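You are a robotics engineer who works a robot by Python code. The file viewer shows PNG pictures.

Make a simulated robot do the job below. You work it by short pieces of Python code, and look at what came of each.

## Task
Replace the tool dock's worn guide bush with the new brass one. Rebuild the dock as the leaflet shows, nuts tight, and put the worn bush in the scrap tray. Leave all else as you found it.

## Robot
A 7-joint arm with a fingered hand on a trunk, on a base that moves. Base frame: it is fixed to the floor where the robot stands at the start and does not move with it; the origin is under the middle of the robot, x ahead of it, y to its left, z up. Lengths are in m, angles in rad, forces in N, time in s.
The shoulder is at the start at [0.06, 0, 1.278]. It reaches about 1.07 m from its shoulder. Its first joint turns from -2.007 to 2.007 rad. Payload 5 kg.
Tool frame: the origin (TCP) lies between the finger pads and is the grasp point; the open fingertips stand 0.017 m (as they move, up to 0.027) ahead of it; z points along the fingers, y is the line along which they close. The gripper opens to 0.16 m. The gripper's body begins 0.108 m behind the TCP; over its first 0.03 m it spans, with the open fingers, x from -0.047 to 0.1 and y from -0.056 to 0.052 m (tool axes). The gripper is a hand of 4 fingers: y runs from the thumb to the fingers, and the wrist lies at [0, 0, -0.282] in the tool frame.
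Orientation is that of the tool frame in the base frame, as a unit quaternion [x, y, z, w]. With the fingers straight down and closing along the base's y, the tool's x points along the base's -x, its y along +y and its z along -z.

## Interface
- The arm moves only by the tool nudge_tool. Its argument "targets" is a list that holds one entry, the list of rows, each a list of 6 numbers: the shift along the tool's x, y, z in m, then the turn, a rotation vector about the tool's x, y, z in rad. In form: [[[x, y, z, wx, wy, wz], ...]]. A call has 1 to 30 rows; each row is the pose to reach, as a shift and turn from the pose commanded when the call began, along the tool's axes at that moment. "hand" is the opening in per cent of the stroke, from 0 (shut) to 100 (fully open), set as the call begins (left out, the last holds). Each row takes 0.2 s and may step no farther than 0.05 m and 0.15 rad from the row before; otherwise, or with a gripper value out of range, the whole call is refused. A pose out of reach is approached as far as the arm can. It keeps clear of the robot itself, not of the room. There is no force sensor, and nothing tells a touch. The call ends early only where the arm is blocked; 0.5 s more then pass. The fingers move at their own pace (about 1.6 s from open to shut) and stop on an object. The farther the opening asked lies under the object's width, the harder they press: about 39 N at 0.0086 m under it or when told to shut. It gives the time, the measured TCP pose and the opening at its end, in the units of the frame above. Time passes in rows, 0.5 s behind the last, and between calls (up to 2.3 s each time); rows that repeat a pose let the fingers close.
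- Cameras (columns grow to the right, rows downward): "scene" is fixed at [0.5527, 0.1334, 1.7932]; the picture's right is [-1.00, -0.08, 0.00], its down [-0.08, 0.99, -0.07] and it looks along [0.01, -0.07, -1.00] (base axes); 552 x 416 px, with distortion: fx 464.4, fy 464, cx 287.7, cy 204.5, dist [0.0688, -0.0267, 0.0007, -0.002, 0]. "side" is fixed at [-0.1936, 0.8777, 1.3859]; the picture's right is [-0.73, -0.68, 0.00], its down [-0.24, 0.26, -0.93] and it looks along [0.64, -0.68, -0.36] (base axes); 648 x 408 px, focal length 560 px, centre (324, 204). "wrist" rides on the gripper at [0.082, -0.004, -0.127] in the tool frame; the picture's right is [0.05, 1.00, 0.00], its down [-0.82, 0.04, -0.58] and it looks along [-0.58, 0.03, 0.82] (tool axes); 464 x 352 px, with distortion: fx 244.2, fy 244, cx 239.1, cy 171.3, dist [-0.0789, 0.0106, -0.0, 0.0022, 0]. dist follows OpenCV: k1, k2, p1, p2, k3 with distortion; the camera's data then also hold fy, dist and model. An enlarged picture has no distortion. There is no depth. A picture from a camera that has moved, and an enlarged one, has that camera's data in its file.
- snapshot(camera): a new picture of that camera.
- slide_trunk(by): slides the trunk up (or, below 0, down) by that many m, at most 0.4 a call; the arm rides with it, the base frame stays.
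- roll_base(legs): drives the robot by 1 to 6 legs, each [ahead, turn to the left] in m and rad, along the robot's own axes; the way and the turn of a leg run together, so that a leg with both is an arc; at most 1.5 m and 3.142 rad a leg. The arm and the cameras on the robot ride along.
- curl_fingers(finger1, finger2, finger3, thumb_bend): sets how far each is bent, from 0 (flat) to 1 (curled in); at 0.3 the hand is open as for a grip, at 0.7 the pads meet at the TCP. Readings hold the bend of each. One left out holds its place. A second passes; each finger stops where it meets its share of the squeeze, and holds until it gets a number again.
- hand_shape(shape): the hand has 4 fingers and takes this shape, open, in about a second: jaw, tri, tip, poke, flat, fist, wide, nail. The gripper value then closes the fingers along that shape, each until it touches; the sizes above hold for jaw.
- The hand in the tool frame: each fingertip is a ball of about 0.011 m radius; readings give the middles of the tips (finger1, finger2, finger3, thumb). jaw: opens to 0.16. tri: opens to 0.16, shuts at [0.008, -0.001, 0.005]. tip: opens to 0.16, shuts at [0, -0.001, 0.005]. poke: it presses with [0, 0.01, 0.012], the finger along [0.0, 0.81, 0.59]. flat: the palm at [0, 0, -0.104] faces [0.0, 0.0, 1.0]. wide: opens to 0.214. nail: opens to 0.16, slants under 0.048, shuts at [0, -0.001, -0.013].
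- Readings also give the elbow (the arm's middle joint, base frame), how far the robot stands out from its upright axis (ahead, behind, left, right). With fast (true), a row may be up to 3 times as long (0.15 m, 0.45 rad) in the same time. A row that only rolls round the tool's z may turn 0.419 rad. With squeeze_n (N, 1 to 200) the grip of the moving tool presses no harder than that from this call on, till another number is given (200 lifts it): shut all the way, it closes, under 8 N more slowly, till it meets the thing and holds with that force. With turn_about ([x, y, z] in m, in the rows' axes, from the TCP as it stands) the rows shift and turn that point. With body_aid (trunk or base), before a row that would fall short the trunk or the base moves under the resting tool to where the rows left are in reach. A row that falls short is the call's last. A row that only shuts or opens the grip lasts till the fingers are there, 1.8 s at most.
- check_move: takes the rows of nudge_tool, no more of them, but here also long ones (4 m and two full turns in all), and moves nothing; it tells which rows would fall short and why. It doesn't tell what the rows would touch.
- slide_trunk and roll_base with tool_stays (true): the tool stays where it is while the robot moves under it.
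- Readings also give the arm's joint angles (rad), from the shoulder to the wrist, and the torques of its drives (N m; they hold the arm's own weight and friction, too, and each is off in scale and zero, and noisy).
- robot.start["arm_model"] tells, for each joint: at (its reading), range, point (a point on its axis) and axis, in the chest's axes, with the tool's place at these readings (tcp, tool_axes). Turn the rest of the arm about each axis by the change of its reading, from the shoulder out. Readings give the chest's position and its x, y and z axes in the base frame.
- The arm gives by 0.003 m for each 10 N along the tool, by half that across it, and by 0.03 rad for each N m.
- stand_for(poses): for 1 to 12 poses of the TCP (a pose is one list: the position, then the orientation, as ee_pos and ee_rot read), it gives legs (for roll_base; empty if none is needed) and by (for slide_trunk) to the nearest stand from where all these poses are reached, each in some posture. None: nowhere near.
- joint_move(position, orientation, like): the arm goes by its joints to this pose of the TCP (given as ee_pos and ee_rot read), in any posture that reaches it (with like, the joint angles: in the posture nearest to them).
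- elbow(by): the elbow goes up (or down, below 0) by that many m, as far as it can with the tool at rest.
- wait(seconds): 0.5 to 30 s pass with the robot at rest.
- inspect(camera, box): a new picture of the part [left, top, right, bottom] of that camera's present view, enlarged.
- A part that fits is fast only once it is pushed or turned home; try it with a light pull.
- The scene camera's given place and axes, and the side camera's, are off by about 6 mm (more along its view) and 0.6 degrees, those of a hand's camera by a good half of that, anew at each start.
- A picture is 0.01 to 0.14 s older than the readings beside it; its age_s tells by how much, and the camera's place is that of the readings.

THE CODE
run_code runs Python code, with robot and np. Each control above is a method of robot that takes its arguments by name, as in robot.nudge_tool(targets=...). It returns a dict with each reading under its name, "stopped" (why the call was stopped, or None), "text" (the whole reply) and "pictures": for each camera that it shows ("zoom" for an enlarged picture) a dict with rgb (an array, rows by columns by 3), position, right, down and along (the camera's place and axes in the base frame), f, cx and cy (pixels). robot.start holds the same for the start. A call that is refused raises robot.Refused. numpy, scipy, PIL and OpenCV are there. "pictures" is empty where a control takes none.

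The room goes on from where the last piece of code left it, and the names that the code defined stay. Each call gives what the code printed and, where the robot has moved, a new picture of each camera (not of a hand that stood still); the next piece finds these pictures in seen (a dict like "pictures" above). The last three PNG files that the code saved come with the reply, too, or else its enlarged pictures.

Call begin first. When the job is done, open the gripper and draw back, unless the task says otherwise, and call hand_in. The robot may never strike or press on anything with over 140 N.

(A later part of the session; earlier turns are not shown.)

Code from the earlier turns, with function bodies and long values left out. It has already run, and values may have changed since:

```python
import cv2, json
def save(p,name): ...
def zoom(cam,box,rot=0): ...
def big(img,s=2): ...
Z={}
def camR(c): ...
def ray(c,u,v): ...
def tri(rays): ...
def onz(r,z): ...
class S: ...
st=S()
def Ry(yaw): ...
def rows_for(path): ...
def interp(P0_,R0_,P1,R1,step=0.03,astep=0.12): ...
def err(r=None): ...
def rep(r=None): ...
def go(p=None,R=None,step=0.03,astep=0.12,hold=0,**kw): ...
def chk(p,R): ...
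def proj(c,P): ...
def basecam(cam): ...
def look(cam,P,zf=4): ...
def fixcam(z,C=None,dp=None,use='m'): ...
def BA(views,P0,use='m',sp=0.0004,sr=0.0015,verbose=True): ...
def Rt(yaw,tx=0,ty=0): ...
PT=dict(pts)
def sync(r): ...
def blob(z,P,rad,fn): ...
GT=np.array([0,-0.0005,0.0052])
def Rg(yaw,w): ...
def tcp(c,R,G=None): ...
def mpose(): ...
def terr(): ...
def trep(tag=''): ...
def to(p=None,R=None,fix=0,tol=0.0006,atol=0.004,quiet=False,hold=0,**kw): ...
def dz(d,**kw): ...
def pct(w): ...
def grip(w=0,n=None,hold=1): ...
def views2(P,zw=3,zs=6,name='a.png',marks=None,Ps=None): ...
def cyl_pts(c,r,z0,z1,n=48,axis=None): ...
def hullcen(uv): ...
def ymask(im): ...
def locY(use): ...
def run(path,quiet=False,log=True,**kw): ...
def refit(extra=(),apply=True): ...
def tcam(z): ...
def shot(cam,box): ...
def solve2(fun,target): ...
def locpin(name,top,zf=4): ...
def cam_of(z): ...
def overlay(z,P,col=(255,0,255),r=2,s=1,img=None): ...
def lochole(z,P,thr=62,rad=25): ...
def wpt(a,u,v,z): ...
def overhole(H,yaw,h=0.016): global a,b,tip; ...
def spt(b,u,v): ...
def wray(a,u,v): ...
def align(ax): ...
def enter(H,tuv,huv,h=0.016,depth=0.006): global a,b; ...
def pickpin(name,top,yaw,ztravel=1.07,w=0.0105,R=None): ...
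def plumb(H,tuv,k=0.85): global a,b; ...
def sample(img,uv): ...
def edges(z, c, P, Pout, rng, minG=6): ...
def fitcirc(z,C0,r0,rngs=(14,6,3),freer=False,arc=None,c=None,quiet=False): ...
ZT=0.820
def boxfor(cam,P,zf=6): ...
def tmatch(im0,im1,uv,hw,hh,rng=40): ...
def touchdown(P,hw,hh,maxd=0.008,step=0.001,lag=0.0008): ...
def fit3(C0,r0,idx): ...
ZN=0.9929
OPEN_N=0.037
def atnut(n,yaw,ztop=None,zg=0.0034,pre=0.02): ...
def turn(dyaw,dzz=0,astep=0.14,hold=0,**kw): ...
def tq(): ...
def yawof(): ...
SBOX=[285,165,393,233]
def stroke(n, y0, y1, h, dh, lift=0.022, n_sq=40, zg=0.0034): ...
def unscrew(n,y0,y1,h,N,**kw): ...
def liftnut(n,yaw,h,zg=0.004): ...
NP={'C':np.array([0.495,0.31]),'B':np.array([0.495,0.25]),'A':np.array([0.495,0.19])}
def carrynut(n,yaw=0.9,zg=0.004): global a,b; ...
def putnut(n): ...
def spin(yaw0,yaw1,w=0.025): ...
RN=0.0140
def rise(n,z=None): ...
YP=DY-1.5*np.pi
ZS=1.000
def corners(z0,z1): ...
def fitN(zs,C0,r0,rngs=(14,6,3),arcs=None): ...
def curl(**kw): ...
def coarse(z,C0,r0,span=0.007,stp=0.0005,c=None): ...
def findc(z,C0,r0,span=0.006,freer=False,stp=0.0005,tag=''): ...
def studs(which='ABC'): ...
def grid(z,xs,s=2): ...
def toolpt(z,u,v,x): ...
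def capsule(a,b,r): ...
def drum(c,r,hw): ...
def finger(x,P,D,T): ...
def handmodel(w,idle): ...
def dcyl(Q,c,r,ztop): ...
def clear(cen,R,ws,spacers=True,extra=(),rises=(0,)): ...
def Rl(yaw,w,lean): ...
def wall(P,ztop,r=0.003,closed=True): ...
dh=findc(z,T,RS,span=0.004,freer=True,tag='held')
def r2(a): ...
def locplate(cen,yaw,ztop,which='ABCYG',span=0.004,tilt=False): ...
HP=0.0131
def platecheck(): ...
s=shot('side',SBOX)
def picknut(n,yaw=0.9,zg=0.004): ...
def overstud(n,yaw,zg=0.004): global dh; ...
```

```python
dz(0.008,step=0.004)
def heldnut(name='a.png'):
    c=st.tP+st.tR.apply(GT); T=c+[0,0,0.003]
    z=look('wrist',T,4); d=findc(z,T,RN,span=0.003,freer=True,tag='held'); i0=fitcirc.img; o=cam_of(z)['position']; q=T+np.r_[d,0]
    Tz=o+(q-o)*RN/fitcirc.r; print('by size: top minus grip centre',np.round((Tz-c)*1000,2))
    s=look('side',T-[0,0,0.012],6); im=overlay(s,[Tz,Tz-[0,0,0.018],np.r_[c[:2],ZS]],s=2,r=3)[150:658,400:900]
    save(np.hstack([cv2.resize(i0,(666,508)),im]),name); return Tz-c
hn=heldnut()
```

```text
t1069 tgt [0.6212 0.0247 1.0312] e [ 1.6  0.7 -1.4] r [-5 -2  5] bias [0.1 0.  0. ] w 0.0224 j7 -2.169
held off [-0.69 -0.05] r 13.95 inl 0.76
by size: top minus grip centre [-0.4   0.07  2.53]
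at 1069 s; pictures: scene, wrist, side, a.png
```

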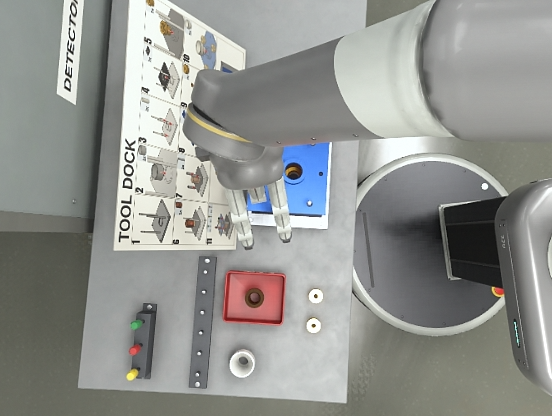

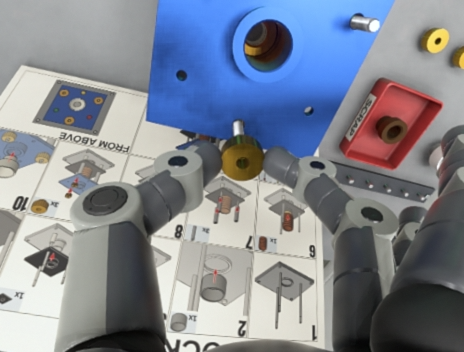

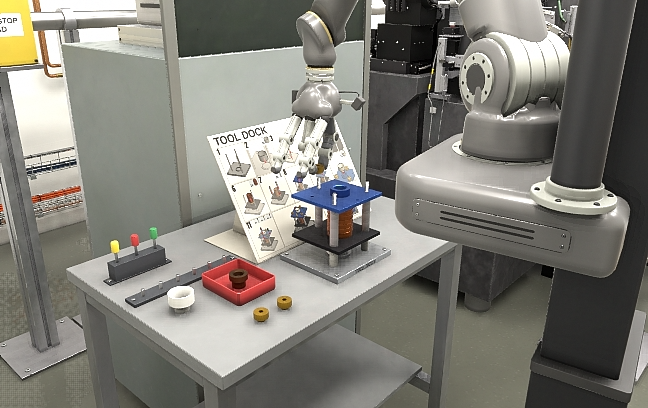

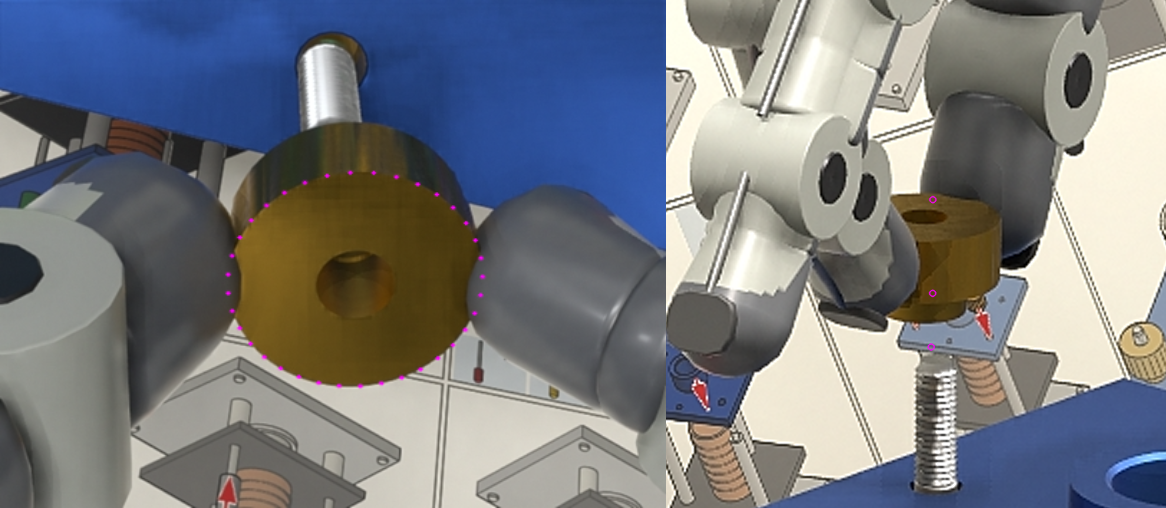

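```python
to(st.tP+[-0.0016,-0.0007,0],quiet=True); dz(-0.007,step=0.003)
s0=look('side',np.r_[PT['nA'][:2],1.005],6)
for dd in(0.004,0.004,0.006,0.006):
    dz(-dd,step=0.002); c=st.tP+st.tR.apply(GT); z=look('wrist',c,4); d=findc(z,c+[0,0,0.0025],RN,span=0.003,freer=True,tag='held')
    if terr()[0][2]>0.002 or np.abs(d).max()>0.002: break
print(rise('A'))
save(np.hstack([big(s0['rgb'])[204:612,420:880],cv2.resize(fitcirc.img,(535,408)),rise.z['rgb'][:,50:450]]),'a.png')
```

```text
t1071 tgt [0.6196 0.024  1.0242] e [ 0.9  0.8 -2.5] r [-3  0  3] bias [0.1 0.  0. ] w 0.0224 j7 -2.162
 t1072 tgt [0.6196 0.024  1.0202] e [ 1.3  1.  -1. ] r [-3  0  5] bias [0.1 0.  0. ] w 0.0224 j7 -2.159
held off [-0.4   0.06] r 14.01 inl 0.81
 t1072 tgt [0.6196 0.024  1.0162] e [ 1.1  1.3 -1.8] r [-3  0  5] bias [0.1 0.  0. ] w 0.0224 j7 -2.154
held off [-0.41  0.04] r 14.00 inl 0.79
 t1073 tgt [0.6196 0.024  1.0102] e [ 0.8  0.8 -1.1] r [-3  0  5] bias [0.1 0.  0. ] w 0.0224 j7 -2.147
held off [-0.44  0.03] r 13.95 inl 0.79
 t1074 tgt [0.6196 0.024  1.0042] e [ 1.3  0.7 -1.7] r [-3  0  3] bias [0.1 0.  0. ] w 0.0224 j7 -2.14
held off [-0.51 -0.  ] r 13.95 inl 0.82
(np.float64(7.162803684369102), np.float32(0.5716755), array([  2.5939, -18.3325]))
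at 1074 s; pictures: scene, wrist, side, a.png
```

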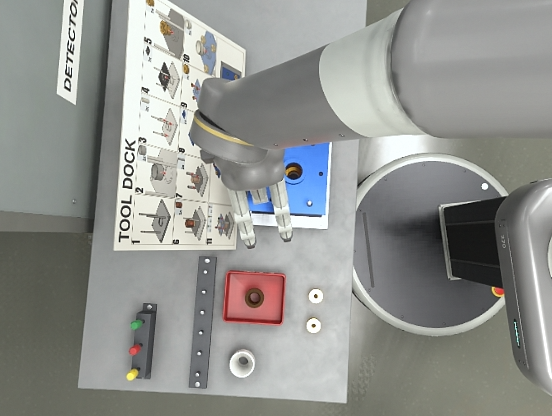

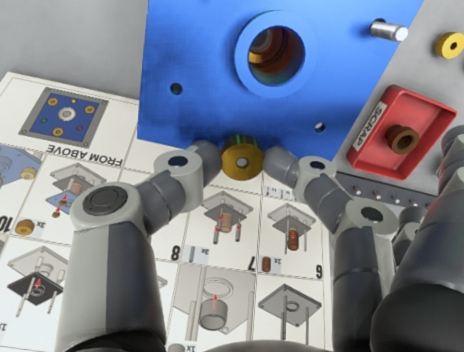

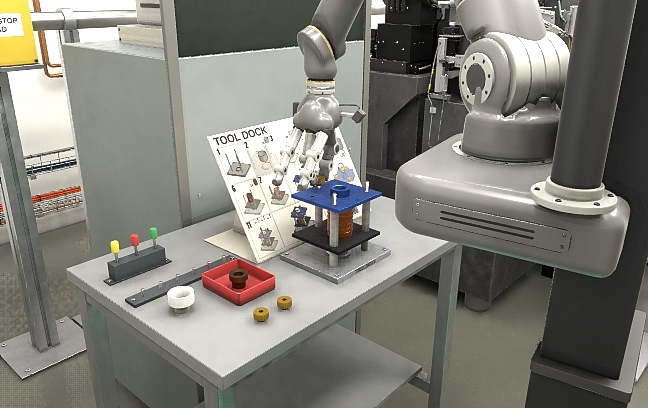

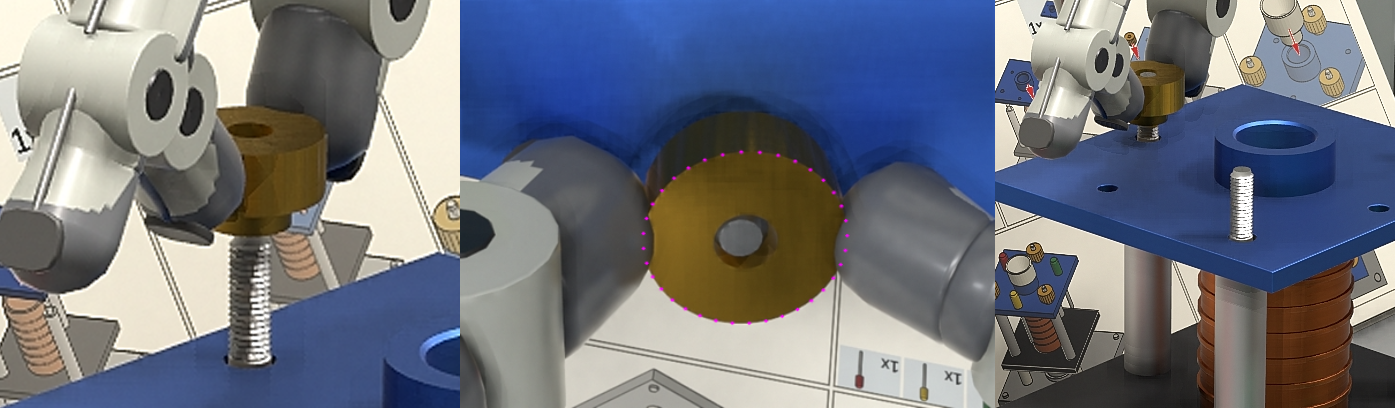

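```python
dz(-0.003,step=0.001); grip(OPEN_N); dz(0.022,quiet=True); print(rise('A'))
def recentre(n,yaw,h):
    im=atnut(n,yaw,ZN+h); dz(0.022,quiet=True)
def screw(n,y0,y1,h,N,press=0.0004,stop=0.0008):
    exp=abs(y1-y0)/2/np.pi*0.00125
    for i in range(N):
        if h<stop+0*exp: break
        s=stroke(n,y0,y1,h,-exp-press); r,q,_=rise(n); print(s,'rise %.2f q %.2f'%(r,q))
        if q<0.8 or abs(r/1000-h)>0.0015: print('odd'); return h
        h=r/1000
    return h
recentre('A',0.25,0.0048)
h=screw('A',0.25,-3.4,0.0048,3); save(rise.z,'a.png')
```

```text
t1075 tgt [0.6196 0.024  1.0012] e [ 2.4  0.9 -0.1] r [-3  0  3] bias [0.1 0.  0. ] w 0.0226 j7 -2.138
grip t1076 tgt [0.6196 0.024  1.0012] e [ 2.1  1.2 -0.6] r [-5  0  5] bias [0.1 0.  0. ] w 0.0351 j7 -2.136
  tips [0.0, 0.0288, 0.0069] [-0.0004, -0.0308, 0.0053]
(np.float64(4.859345516579425), np.float32(0.9639501), array([  0.0645, -12.4418]))
circle [0.6208 0.0233] off [ 0.72 -0.87] r 14.11 inl 87 / 90
circle [0.62   0.0244] off [-0.    0.26] r 14.00 inl 87 / 90
w 0.0195 0.0198 e [-0.9  1.7 -1.6] rz 6 tq 0.06 rise 4.28 q 0.97
w 0.0226 0.0225 e [ 0.8  1.4 -1.4] rz -1 tq 0.07 rise 3.52 q 0.97
w 0.0233 0.0231 e [-1.1  2.2 -2.3] rz -3 tq 0.10 rise 2.73 q 0.98
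at 1128 s; pictures: scene, wrist, side, a.png
```

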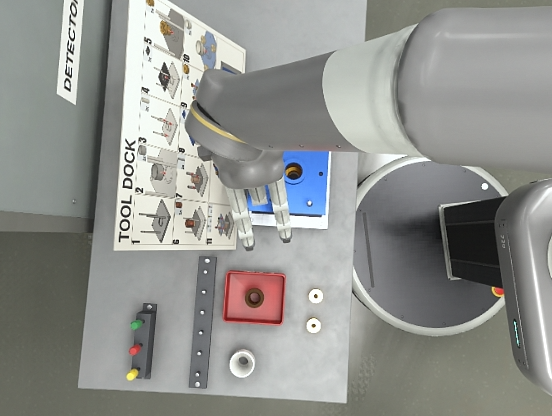

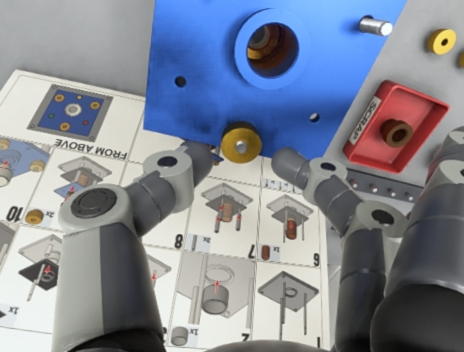

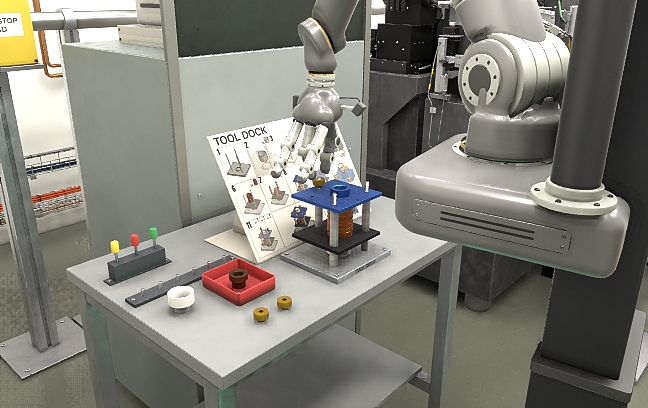

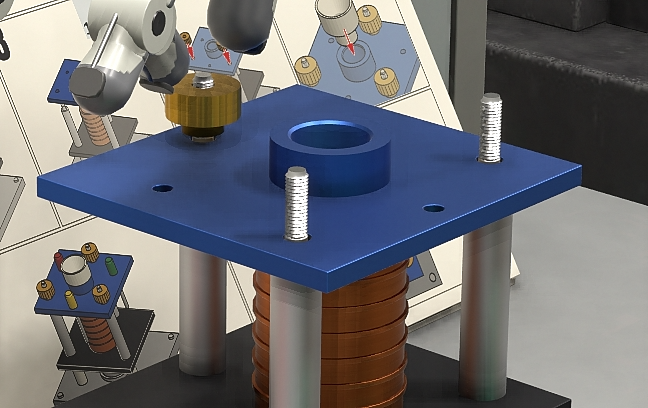

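```python
h=screw('A',0.25,-3.4,h,4)
def final(n,y0,y1,h,stepa=0.15,tmax=0.55,zg=0.0034):
    T=np.r_[PT['n'+n][:2],ZN+h]; R=Rg(y0,0.025)
    to(tcp(T-[0,0,zg],R),R,step=0.012,quiet=True)
    go(hand=0,squeeze_n=40,hold=3,quiet=True,log=False); print('w',st.last['width'])
    done=0; log=[]
    while done<abs(y1-y0)-1e-6:
        a_=min(stepa,abs(y1-y0)-done); turn(-a_,-min(a_/2/np.pi*0.00125,max(0,h-done/2/np.pi*0.00125))); done+=a_
        e,a=terr(); t7=st.last['joint torques'][6]; log.append((done,a[2],t7))
        if len(log)>1 and min(abs(log[-1][2]),abs(log[-2][2]))>tmax: break
    print(' '.join('%.2f:%d/%.2f'%(d_,a_*1000,t_) for d_,a_,t_ in log)); print('w',st.last['width'],st.last['fingertips'][1],st.last['fingertips'][3])
    go(hand=pct(OPEN_N),quiet=True,log=False); dz(0.022,quiet=True); turn(done)
    r,q,_=rise(n); print('rise %.2f q %.2f'%(r,q)); return r/1000
h=final('A',0.25,-3.4,h); save(rise.z,'a.png')
```

```text
w 0.0222 0.0221 e [ 0.2  0.4 -2. ] rz -0 tq 0.10 rise 2.19 q 0.97
w 0.0218 0.0213 e [ 0.7  0.7 -0.7] rz -2 tq 0.05 rise 1.39 q 0.97
w 0.0241 0.0241 e [-0.6  1.7 -1. ] rz 2 tq 0.09 rise 0.76 q 0.98
w 0.0219
0.15:4/0.01 0.30:1/0.02 0.45:1/0.07 0.60:6/-0.04 0.75:4/0.06 0.90:2/0.07 1.05:-1/0.07 1.20:-2/0.21 1.35:0/0.11 1.50:0/0.18 1.65:-2/0.14 1.80:0/0.01 1.95:-2/0.06 2.10:5/0.03 2.25:0/0.06 2.40:-3/0.13 2.55:-1/0.17 2.70:8/0.13 2.85:0/0.06 3.00:5/0.07 3.15:-1/0.12 3.30:0/0.20 3.45:4/0.16 3.60:1/0.03 3.65:1/0.05
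w 0.0222 [0.0003, 0.0206, 0.0057] [0.0007, -0.0214, 0.003]
rise 0.01 q 0.98
at 1208 s; pictures: scene, wrist, side, a.png
```

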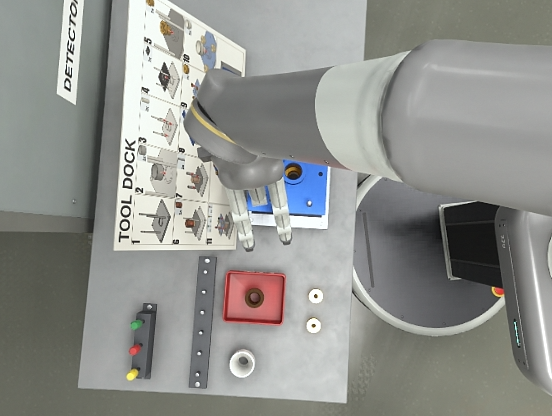

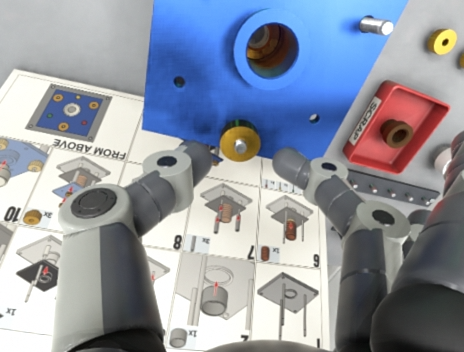

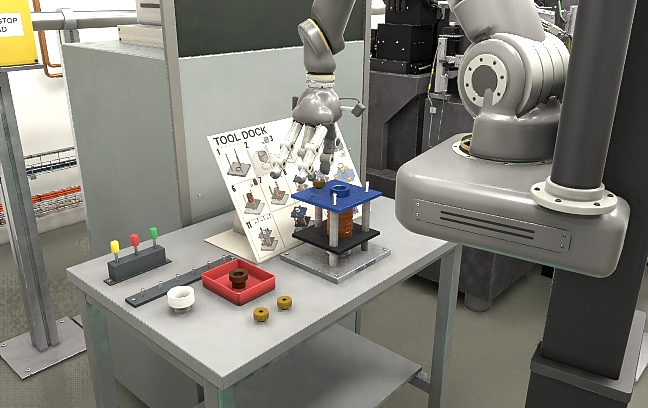

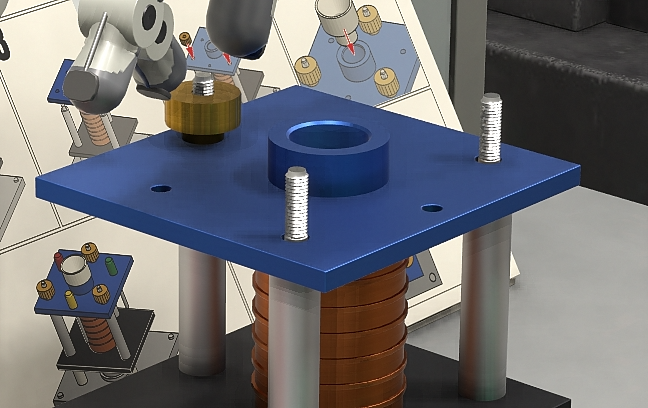

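```python
h=final('A',0.25,-1.0,0.0,stepa=0.07); save(rise.z,'a.png')
```

```text
w 0.024
0.07:10/0.16 0.14:2/0.05 0.21:3/0.18 0.28:9/0.16 0.35:3/0.15 0.42:5/0.16 0.49:7/0.21 0.56:2/0.16 0.63:5/0.19 0.70:2/0.11 0.77:6/0.23 0.84:3/0.25 0.91:8/0.10 0.98:4/0.18 1.05:6/0.30 1.12:6/0.43 1.19:12/0.19 1.25:2/0.19
w 0.023 [0.0007, 0.0194, 0.0048] [0.0003, -0.0229, 0.0029]
rise -0.08 q 0.97
at 1225 s; pictures: scene, wrist, side, a.png
```

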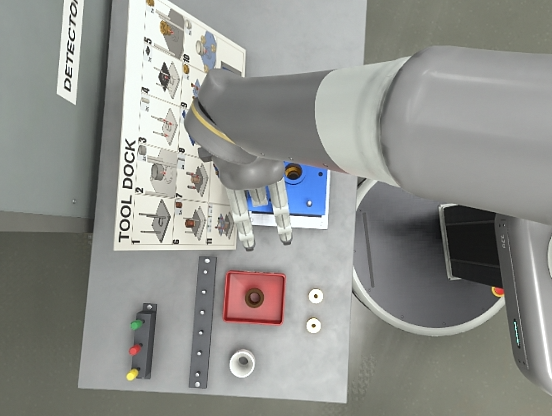

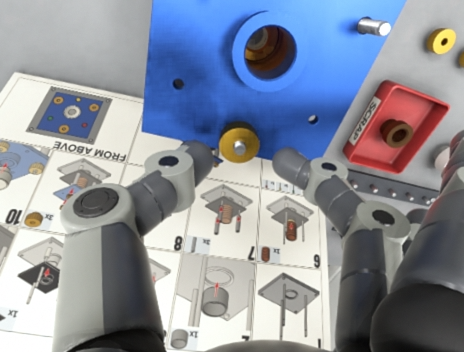

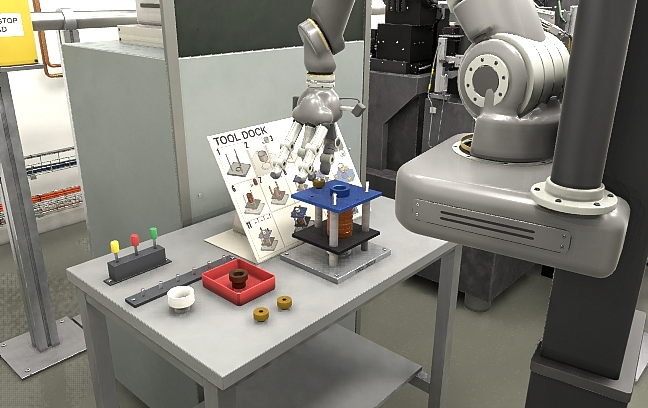

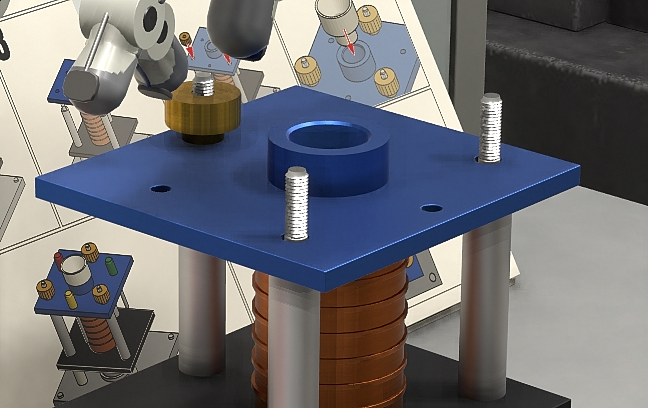

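```python
recentre('A',0.25,0.0)
def unwrap(z,n,h=0.0):
    c=cam_of(z); T=np.r_[PT['n'+n][:2],ZN+h]; d=fitcirc(z,T,RN,rngs=(10,5,3),quiet=True); C=T+np.r_[d,0]
    v=c['position']-C; a0=np.arctan2(v[1],v[0]); t=a0+np.linspace(-1.0,1.0,400); hh=np.linspace(-0.002,-0.010,24)
    P=np.array([[C+[RN*np.cos(a),RN*np.sin(a),k] for a in t] for k in hh]); uv=proj(c,P.reshape(-1,3)).reshape(len(hh),len(t),2)
    return sample(z['rgb'],uv)
T=np.r_[PT['nA'][:2],ZN]; R=Rg(0.25,0.025)
to(tcp(T-[0,0,0.0048],R),R,step=0.008); go(hand=0,squeeze_n=200,hold=4,quiet=True,log=False); tq(); print(st.last['fingertips'])
strips=[]
for i in range(12):
    if i: turn(-0.04); tq()
    strips.append(unwrap(look('wrist',T-[0,0,0.005],6),'A'))
im=np.vstack(strips).astype(np.float32); im=np.clip(im*2.2,0,255).astype(np.uint8); save(big(im,2.5),'a.png')
```

```text
circle [0.6199 0.0228] off [-0.14 -1.4 ] r 14.01 inl 89 / 90
circle [0.6188 0.0243] off [-1.2   0.17] r 14.00 inl 90 / 90
 t1229 tgt [0.62   0.0244 0.9933] e [-0.2 -0.6  0.3] r [-5  2  1] bias [-0.5 -2.   0. ] w 0.0373 j7 -2.374
yaw 0.25 rz 5 tq7 0.22 e [ 0.5 -0.7 -0.3] w 0.0234 tipx 0.0004 -0.0001 b [0.23, 0.65, 0.17, 0.64] j7 -2.379
[[0.0306, 0.0987, 0.0029], [0.0004, 0.021, 0.0051], [-0.0297, 0.105, 0.0006], [-0.0001, -0.0216, 0.0024]]
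yaw 0.21 rz 4 tq7 0.25 e [ 0.7 -0.7 -0.1] w 0.0234 tipx 0.0004 -0.0001 b [0.24, 0.65, 0.16, 0.64] j7 -2.358
yaw 0.17 rz 10 tq7 0.14 e [ 0.6 -0.6 -0.2] w 0.0234 tipx 0.0004 -0.0001 b [0.24, 0.65, 0.16, 0.64] j7 -2.321
yaw 0.13 rz 14 tq7 0.21 e [ 0.6 -0.6 -0.3] w 0.0234 tipx 0.0004 -0.0001 b [0.24, 0.65, 0.16, 0.64] j7 -2.29
yaw 0.09 rz 6 tq7 0.31 e [ 0.6 -0.6 -0.3] w 0.0234 tipx 0.0004 -0.0001 b [0.24, 0.65, 0.16, 0.64] j7 -2.253
yaw 0.05 rz 12 tq7 0.26 e [ 0.5 -0.6 -0.2] w 0.0234 tipx 0.0004 -0.0001 b [0.24, 0.65, 0.16, 0.64] j7 -2.225
yaw 0.01 rz 6 tq7 0.37 e [ 0.5 -0.6 -0.2] w 0.0234 tipx 0.0004 -0.0001 b [0.24, 0.65, 0.16, 0.64] j7 -2.196
yaw -0.03 rz 8 tq7 0.2 e [ 0.5 -0.6 -0.2] w 0.0234 tipx 0.0004 -0.0001 b [0.24, 0.65, 0.16, 0.64] j7 -2.161
yaw -0.07 rz 10 tq7 0.38 e [ 0.3 -0.6 -0.2] w 0.0234 tipx 0.0004 -0.0001 b [0.24, 0.65, 0.16, 0.64] j7 -2.152
yaw -0.11 rz 12 tq7 0.4 e [ 0.3 -0.6 -0.2] w 0.0234 tipx 0.0004 -0.0001 b [0.24, 0.65, 0.16, 0.64] j7 -2.117
yaw -0.15 rz 12 tq7 0.3 e [ 0.3 -0.5 -0.2] w 0.0234 tipx 0.0004 -0.0001 b [0.24, 0.65, 0.16, 0.64] j7 -2.079
yaw -0.19 rz 8 tq7 0.3 e [ 0.2 -0.5 -0.2] w 0.0234 tipx 0.0004 -0.0001 b [0.24, 0.65, 0.16, 0.64] j7 -2.047
at 1237 s; pictures: scene, wrist, side, a.png
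```

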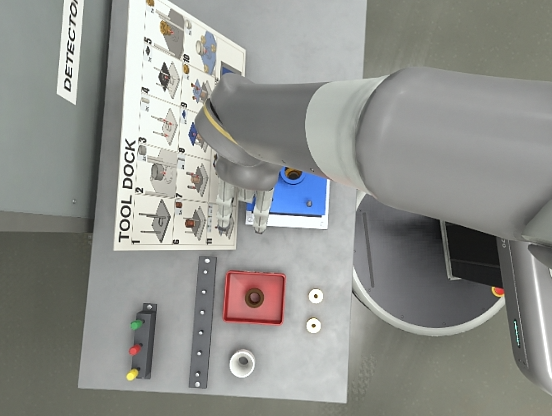

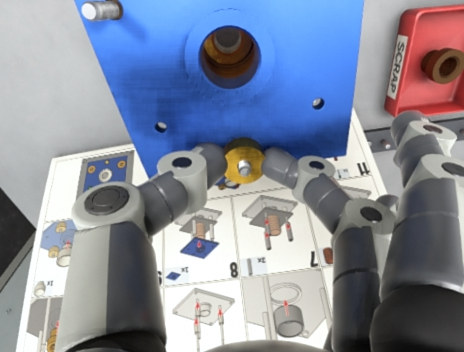

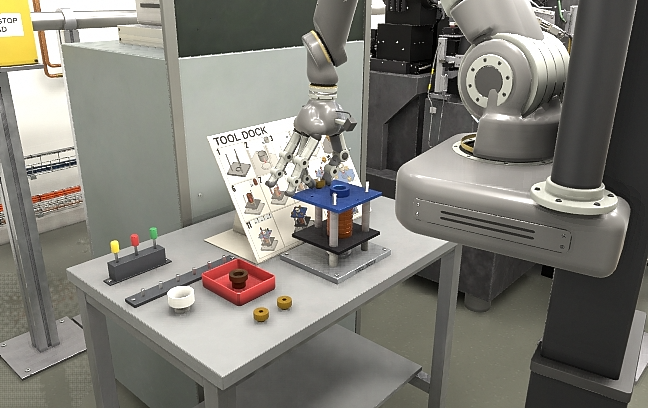

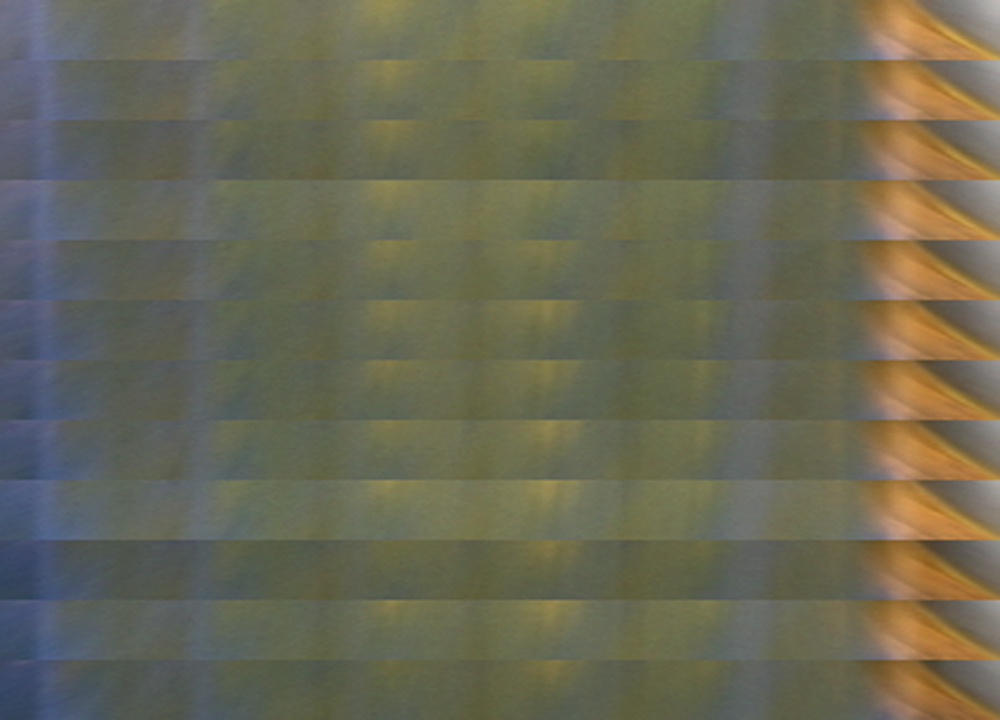

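```python
def tighten(n,maxa,stepa=0.06,tmax=0.55):
    T=np.r_[PT['n'+n][:2],ZN]; strips=[unwrap(look('wrist',T-[0,0,0.005],6),n)]; log=[]; done=0
    while done<maxa-1e-6:
        turn(-stepa); done+=stepa; e,a=terr(); log.append((done,a[2],st.last['joint torques'][6])); strips.append(unwrap(look('wrist',T-[0,0,0.005],6),n))
        if len(log)>2 and np.mean([l[2] for l in log[-3:]])>tmax: break
    print(' '.join('%.2f:%d/%.2f'%(d_,a_*1000,t_) for d_,a_,t_ in log),'w',st.last['width'])
    im=np.vstack([s[::2] for s in strips]).astype(np.float32).mean(2); im=im-cv2.GaussianBlur(im,(61,1),0); im=np.clip(128+im*14,0,255).astype(np.uint8)
    save(big(im,1.6),'a.png'); return done
done=tighten('A',0.78)
```

```text
0.06:7/0.35 0.12:4/0.25 0.18:5/0.28 0.24:4/0.38 0.30:11/0.22 0.36:11/0.30 0.42:10/0.29 0.48:13/0.37 0.54:10/0.38 0.60:10/0.29 0.66:9/0.41 0.72:14/0.33 0.78:14/0.46 w 0.0218
at 1242 s; pictures: scene, wrist, side, a.png
```

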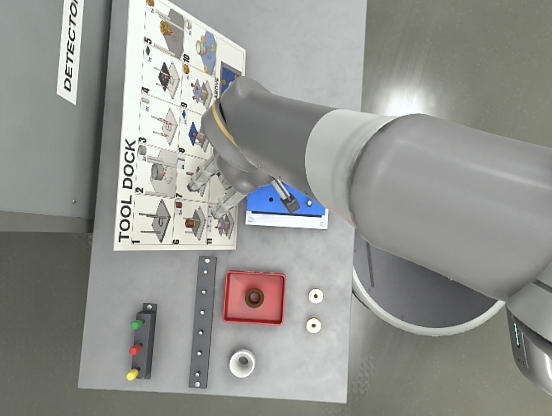

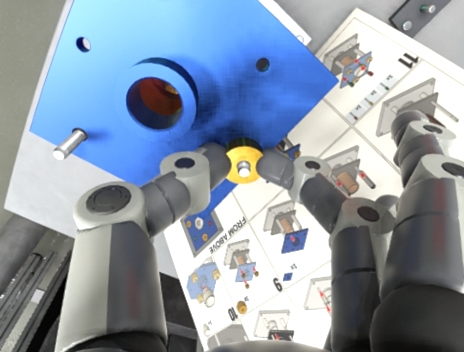

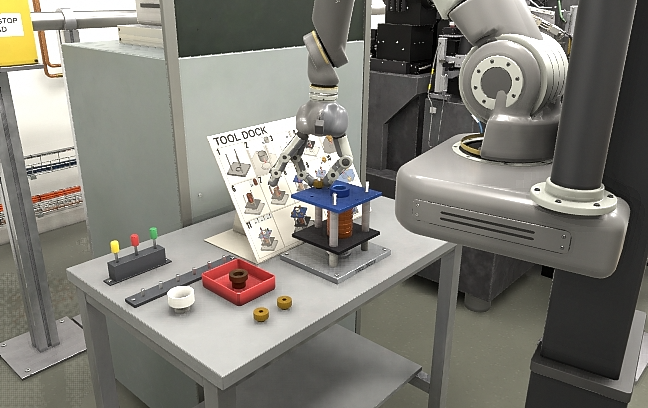

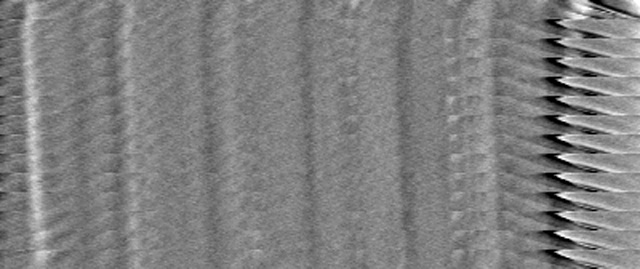

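```python
go(hand=pct(OPEN_N),quiet=True,log=False); dz(0.022,quiet=True); turn(1.2); print(rise('A')); sA_=rise.z
dz(0.04,quiet=True); r=robot.elbow(by=0.15); st.last=r; print(r['joint angles']); trep()
def overstud(n,yaw):
    global hn
    S_=np.r_[PT['n'+n][:2],ZS]; st.bP[:]=[0,0,0.0008]; R0=Rg(max(yaw,-0.5),0.025); R=Rg(yaw,0.025)
    to(tcp(S_+[0,0,0.075],R0),R0,quiet=True); to(tcp(S_+[0,0,0.075],R),R,quiet=True); to(tcp(S_+[0,0,0.048],R),step=0.008,quiet=True)
    hn=heldnut()
    z=look('wrist',S_,6); ds=findc(z,S_,0.003,span=0.003,stp=0.0003,tag='stud'); i1=fitcirc.img
    assert fitcirc.inl>0.7
    st.bP[:2]+=ds; to(tcp(np.r_[S_[:2]-hn[:2],ZS+0.005+0.018-hn[2]],R),step=0.006)
    s=look('side',S_+[0,0,0.005],6); z=look('wrist',S_+[0,0,0.005],4)
    save(np.hstack([cv2.resize(i1,(535,408)),cv2.resize(overlay(z,[S_-[0,0,k] for k in(0.01,0.02)]),(535,408)),overlay(s,[S_,S_+[0,0,0.005],S_+[0,0,0.023]],s=2,r=3)[204:612,420:880]]),'a.png')
picknut('C',zg=0.0045); overstud('B',-0.8)
```

```text
(np.float64(-0.29900242751792044), np.float32(0.9730816), array([0.173 , 0.7661]))
[0.307, 0.45, -0.145, 1.986, -0.077, 0.855, -2.388]
 t1248 tgt [0.62   0.0244 1.0553] e [-1.2  0.4 -0.9] r [-5  0 -3] bias [-0.5 -2.   0. ] w 0.0373 j7 -2.388
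nut off [-0.53 -2.3 ] r 14.03 inl 1.00
nut off [-0.92 -1.33] r 13.85 inl 0.98
grip t1256 tgt [0.4948 0.3111 0.8387] e [ 0.8 -1.   1.5] r [-3 -1 -2] bias [-1.5 -3.6  0. ] w 0.0275 j7 -1.986
  tips [0.0003, 0.0209, 0.005] [0.0002, -0.0263, 0.0019]
held off [ 0.71 -0.63] r 13.92 inl 0.72
held off [ 0.97 -0.21] r 14.06 inl 0.79
by size: top minus grip centre [0.68 0.01 3.54]
stud off [-0.54 -2.06] r 3.00 inl 1.00
 t1266 tgt [ 0.5276 -0.031   1.0247] e [0.4 0.6 0. ] r [-3  3  1] bias [-0.5 -2.1  0.8] w 0.0247 j7 -1.649
at 1266 s; pictures: scene, wrist, side, a.png
```

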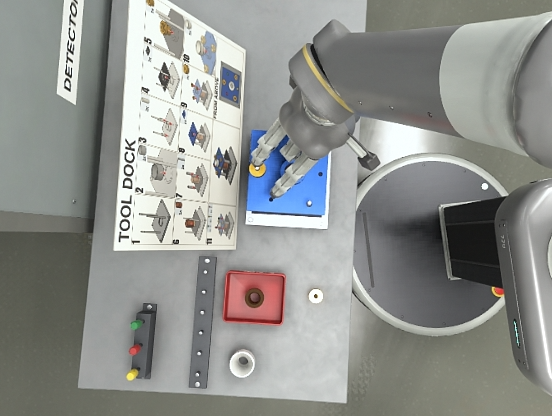

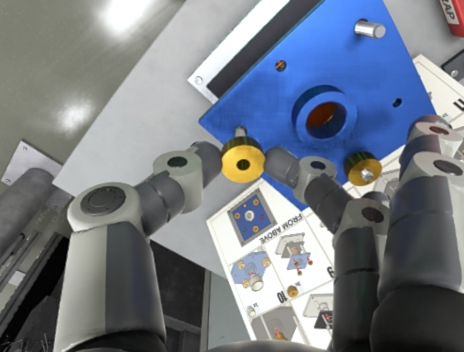

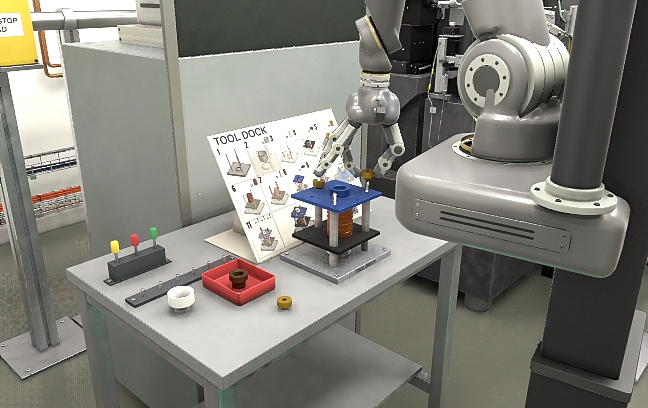

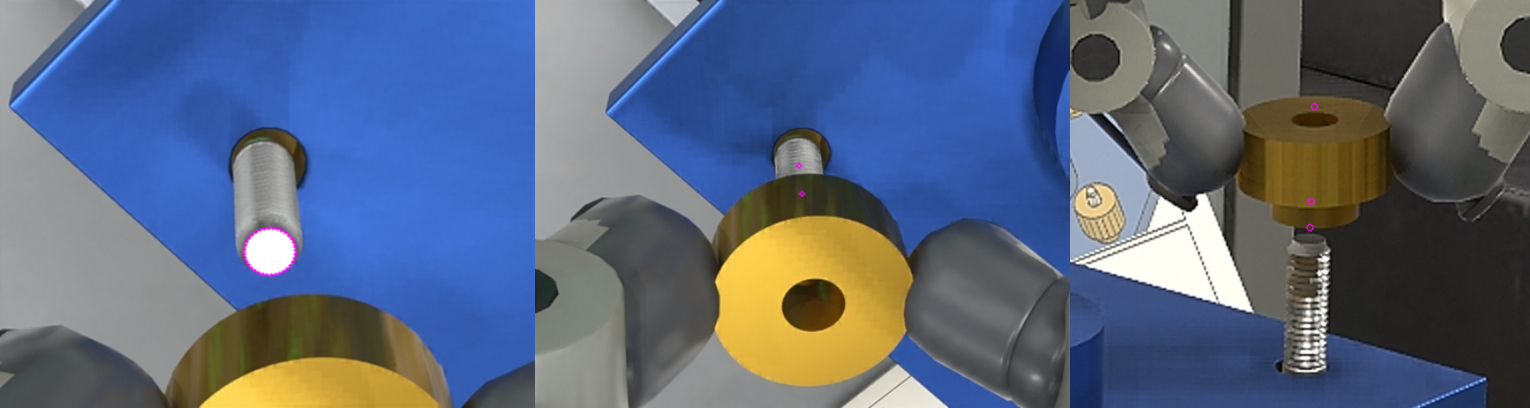

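```python
def seatnut(n):
    to(st.tP+st.tR.apply([0,0.0006,0])*[1,1,0],quiet=True)
    for dd in(0.004,0.004,0.004,0.006,0.0055):
        dz(-dd,step=0.002,quiet=True); c=st.tP+st.tR.apply(GT); z=look('wrist',c,4); d=findc(z,c+hn,RN,span=0.003,freer=True,tag='ez %.1f held'%(terr()[0][2]*1000))
        if terr()[0][2]>0.0028 or np.abs(d).max()>0.0012: break
    save(np.hstack([cv2.resize(fitcirc.img,(535,408)),shot('side',SBOX)['rgb']]),'b.png')
dz(0.04,quiet=True); overstud('B',-1.95); seatnut('B')
```

```text
held off [-0.05 -0.02] r 13.91 inl 0.90
by size: top minus grip centre [-0.17 -0.52  2.22]
stud off [-0.32 -1.68] r 3.00 inl 1.00
 t1274 tgt [ 0.5285 -0.0307  1.026 ] e [0.7 1.6 0.9] r [-1 -3  2] bias [-0.3 -1.7  0.8] w 0.0244 j7 -0.569
ez 0.9 held off [0.03 0.03] r 14.00 inl 0.90
ez 1.3 held off [0.03 0.03] r 14.03 inl 0.89
ez -0.3 held off [-0.    0.05] r 14.13 inl 0.87
ez -0.2 held off [-0.01 -0.02] r 14.19 inl 0.82
ez 0.3 held off [-0.25 -0.  ] r 14.16 inl 0.82
at 1279 s; pictures: scene, wrist, side, a.png, b.png
```

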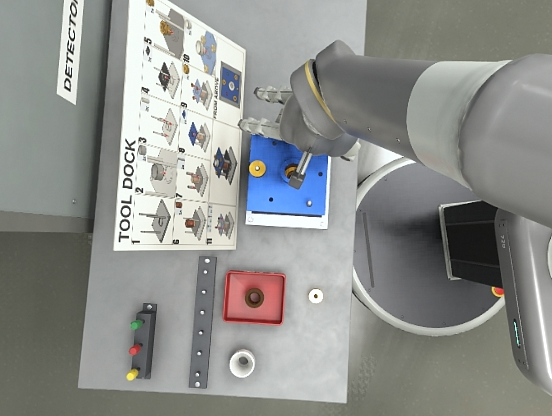

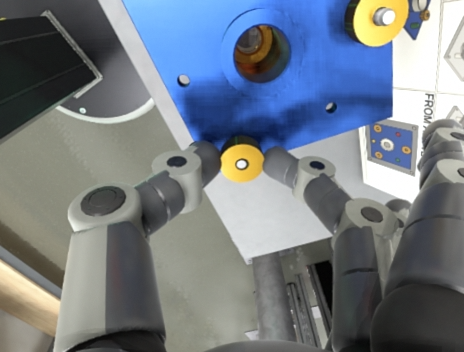

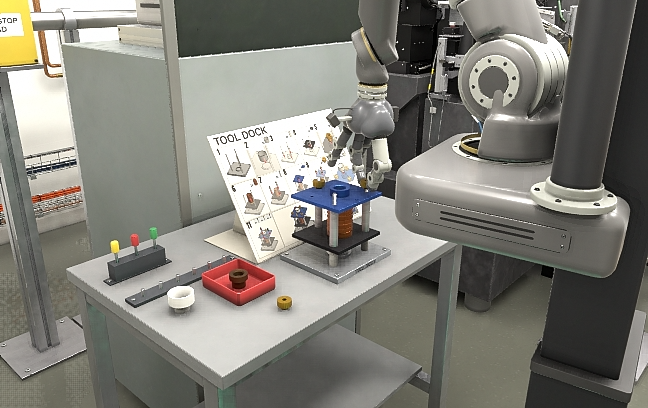

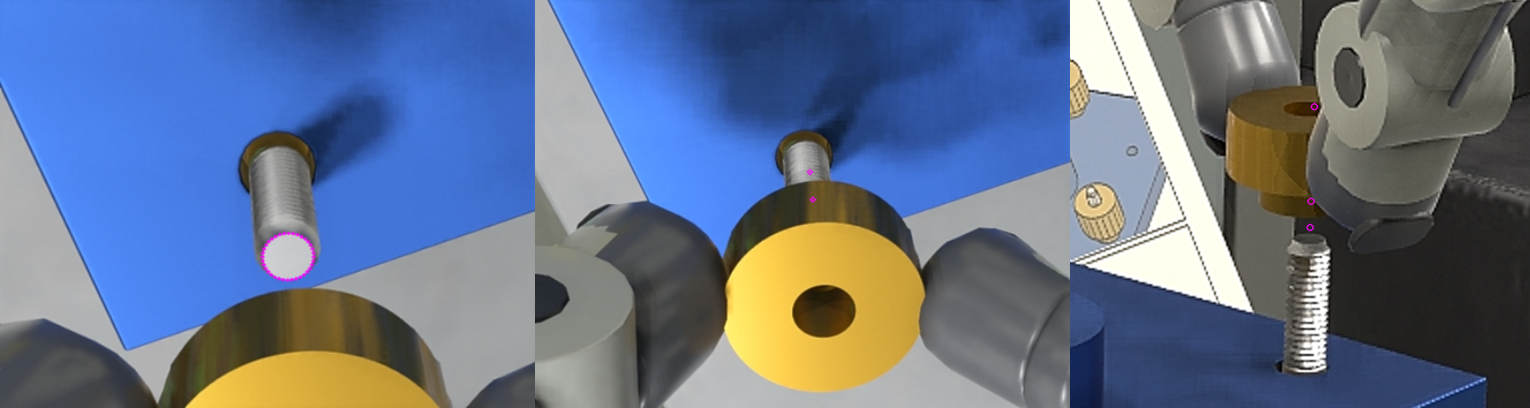

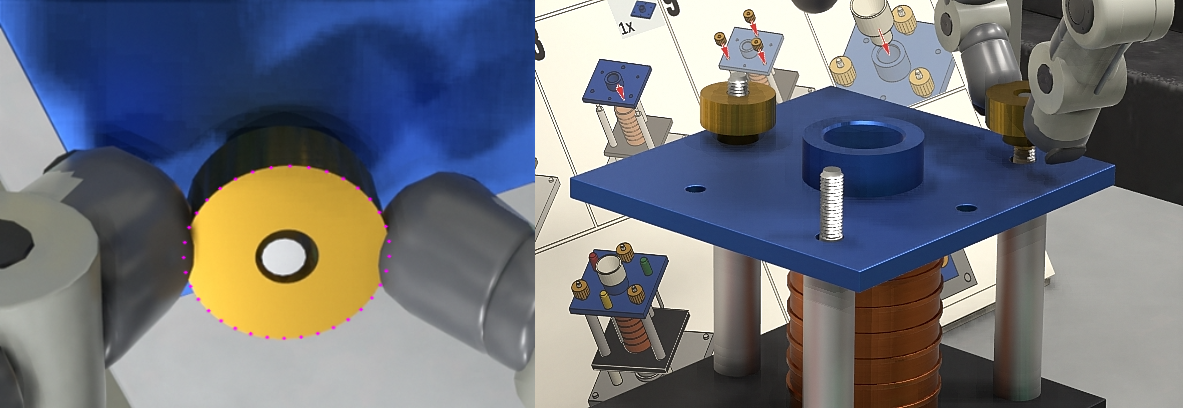

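```python
dz(-0.003,step=0.001); grip(OPEN_N); dz(0.022,quiet=True); st.bP[2]=0
def screw2(n,y0,y1,h,N,press=0.0003,stop=0.0007,zg=0.0034):
    exp=abs(y1-y0)/2/np.pi*0.00125
    for i in range(N):
        if h<stop: break
        T=np.r_[PT['n'+n][:2],ZN+h]; R=Rg(y0,0.025)
        to(tcp(T-[0,0,zg],R),R,step=0.012,quiet=True)
        go(hand=0,squeeze_n=40,hold=1,quiet=True,log=False); turn(y1-y0,-exp-press); e,a=terr(); t7=st.last['joint torques'][6]; w=st.last['width']
        go(hand=pct(OPEN_N),quiet=True,log=False); dz(0.022,quiet=True); r,q,_=rise(n); turn(y0-y1)
        print('w %.4f e %s rz %.0f tq %.2f rise %.2f q %.2f'%(w,np.round(e*1000,1),a[2]*1000,t7,r,q))
        if q<0.8 or abs(r/1000-h)>0.0015: print('odd'); return h
        h=r/1000
    return h
recentre('B',-1.9,0.0048)
h=screw2('B',-1.9,-4.9,0.0048,8); save(rise.z,'a.png'); print(st.last['joint angles'])
```

```text
t1280 tgt [ 0.5291 -0.031   0.9995] e [-0.2  0.3  0.4] r [-2 -2  2] bias [-0.3 -1.7  0.8] w 0.0244 j7 -0.609
grip t1281 tgt [ 0.5291 -0.031   0.9995] e [0.6 0.9 0.1] r [ 2 -4  2] bias [-0.3 -1.7  0.8] w 0.0357 j7 -0.611
  tips [0.0005, 0.0293, 0.007] [0.0001, -0.0309, 0.0042]
circle [ 0.5274 -0.0328] off [-0.67 -1.65] r 14.08 inl 89 / 90
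circle [ 0.5287 -0.0314] off [ 0.61 -0.21] r 14.00 inl 90 / 90
w 0.0224 e [ 2.   2.1 -1. ] rz -1 tq 0.01 rise 4.26 q 0.88
w 0.0215 e [-0.4  1.5 -0.8] rz -2 tq 0.04 rise 3.67 q 0.88
w 0.0218 e [ 1.7  1.2 -1.8] rz 2 tq -0.01 rise 3.14 q 0.89
w 0.0226 e [ 0.8  1.2 -1. ] rz 1 tq -0.02 rise 2.53 q 0.90
w 0.0212 e [ 1.9  0.1 -0.6] rz -2 tq -0.01 rise 1.95 q 0.90
w 0.0225 e [ 1.   1.2 -1.5] rz -2 tq -0.03 rise 1.30 q 0.90
w 0.0239 e [ 0.6  0.3 -1.7] rz -9 tq -0.01 rise 0.74 q 0.90
w 0.0193 e [-0.3  1.7 -0.9] rz -4 tq 0.11 rise 0.08 q 0.90
[0.12, 0.422, -0.524, 2.272, 0.309, 0.574, -0.641]
at 1403 s; pictures: scene, wrist, side, a.png
```

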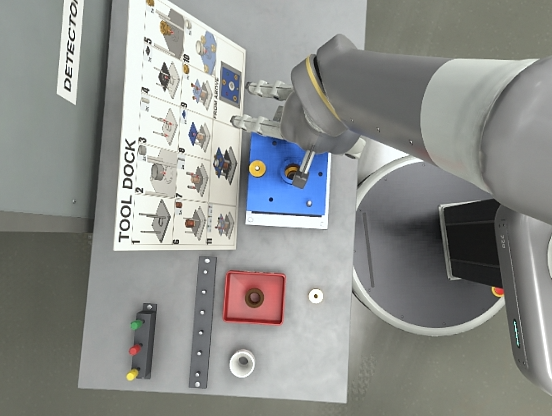

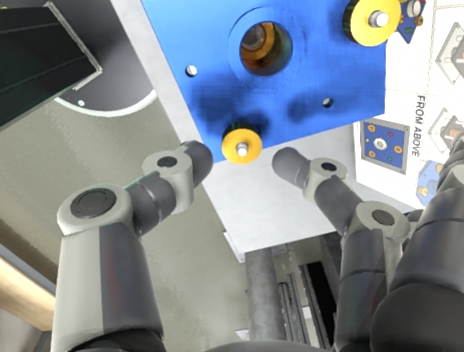

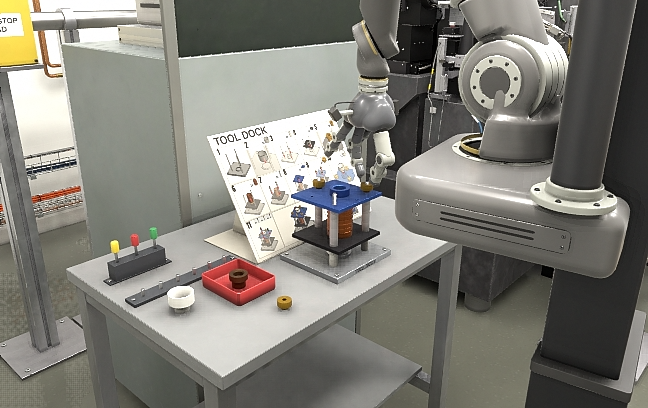

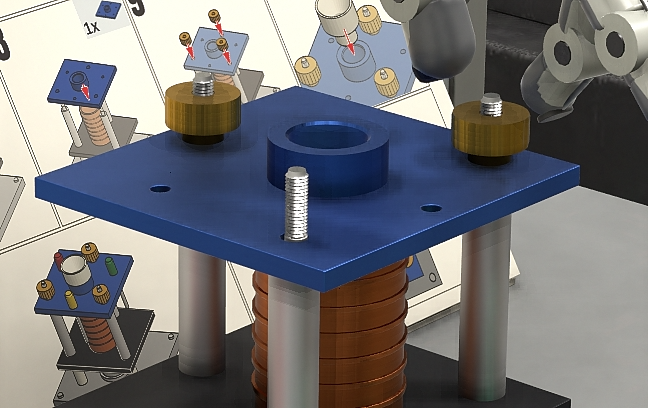

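```python
def tight_arc(n,y0,arc,zg=0.0042):
    T=np.r_[PT['n'+n][:2],ZN]; R=Rg(y0,0.025)
    to(tcp(T-[0,0,zg],R),R,step=0.008,quiet=True); go(hand=0,squeeze_n=200,hold=4,quiet=True,log=False)
    done=tighten(n,arc,stepa=0.1); go(hand=pct(OPEN_N),quiet=True,log=False); dz(0.022,quiet=True); turn(done)
recentre('B',-1.9,0.0)
tight_arc('B',-1.9,1.3); tight_arc('B',-1.9,1.3)
dz(0.03,quiet=True); print(rise('B'),rise('A')); save(rise.z,'b.png')
```

```text
circle [ 0.5288 -0.0313] off [ 0.69 -0.11] r 14.05 inl 89 / 90
circle [ 0.5283 -0.0311] off [0.19 0.09] r 14.00 inl 90 / 90
0.10:0/-0.02 0.20:3/-0.01 0.30:0/0.02 0.40:6/0.12 0.50:-2/0.16 0.60:1/0.14 0.70:7/0.06 0.80:0/0.03 0.90:4/0.20 1.00:0/0.11 1.10:6/0.11 1.20:2/0.12 1.30:2/0.22 w 0.017
0.10:7/0.19 0.20:6/0.13 0.30:9/0.21 0.40:6/0.24 0.50:5/0.35 0.60:10/0.17 0.70:5/0.26 0.80:12/0.27 0.90:16/0.30 1.00:9/0.30 1.10:16/0.38 1.20:12/0.28 1.30:16/0.41 w 0.0202
(np.float64(-0.29028555458477173), np.float32(0.91123277), array([0.0017, 0.7548])) (np.float64(-0.2809881773333211), np.float32(0.981762), array([-0.0205,  0.7194]))
at 1439 s; pictures: scene, wrist, side, a.png, b.png
```

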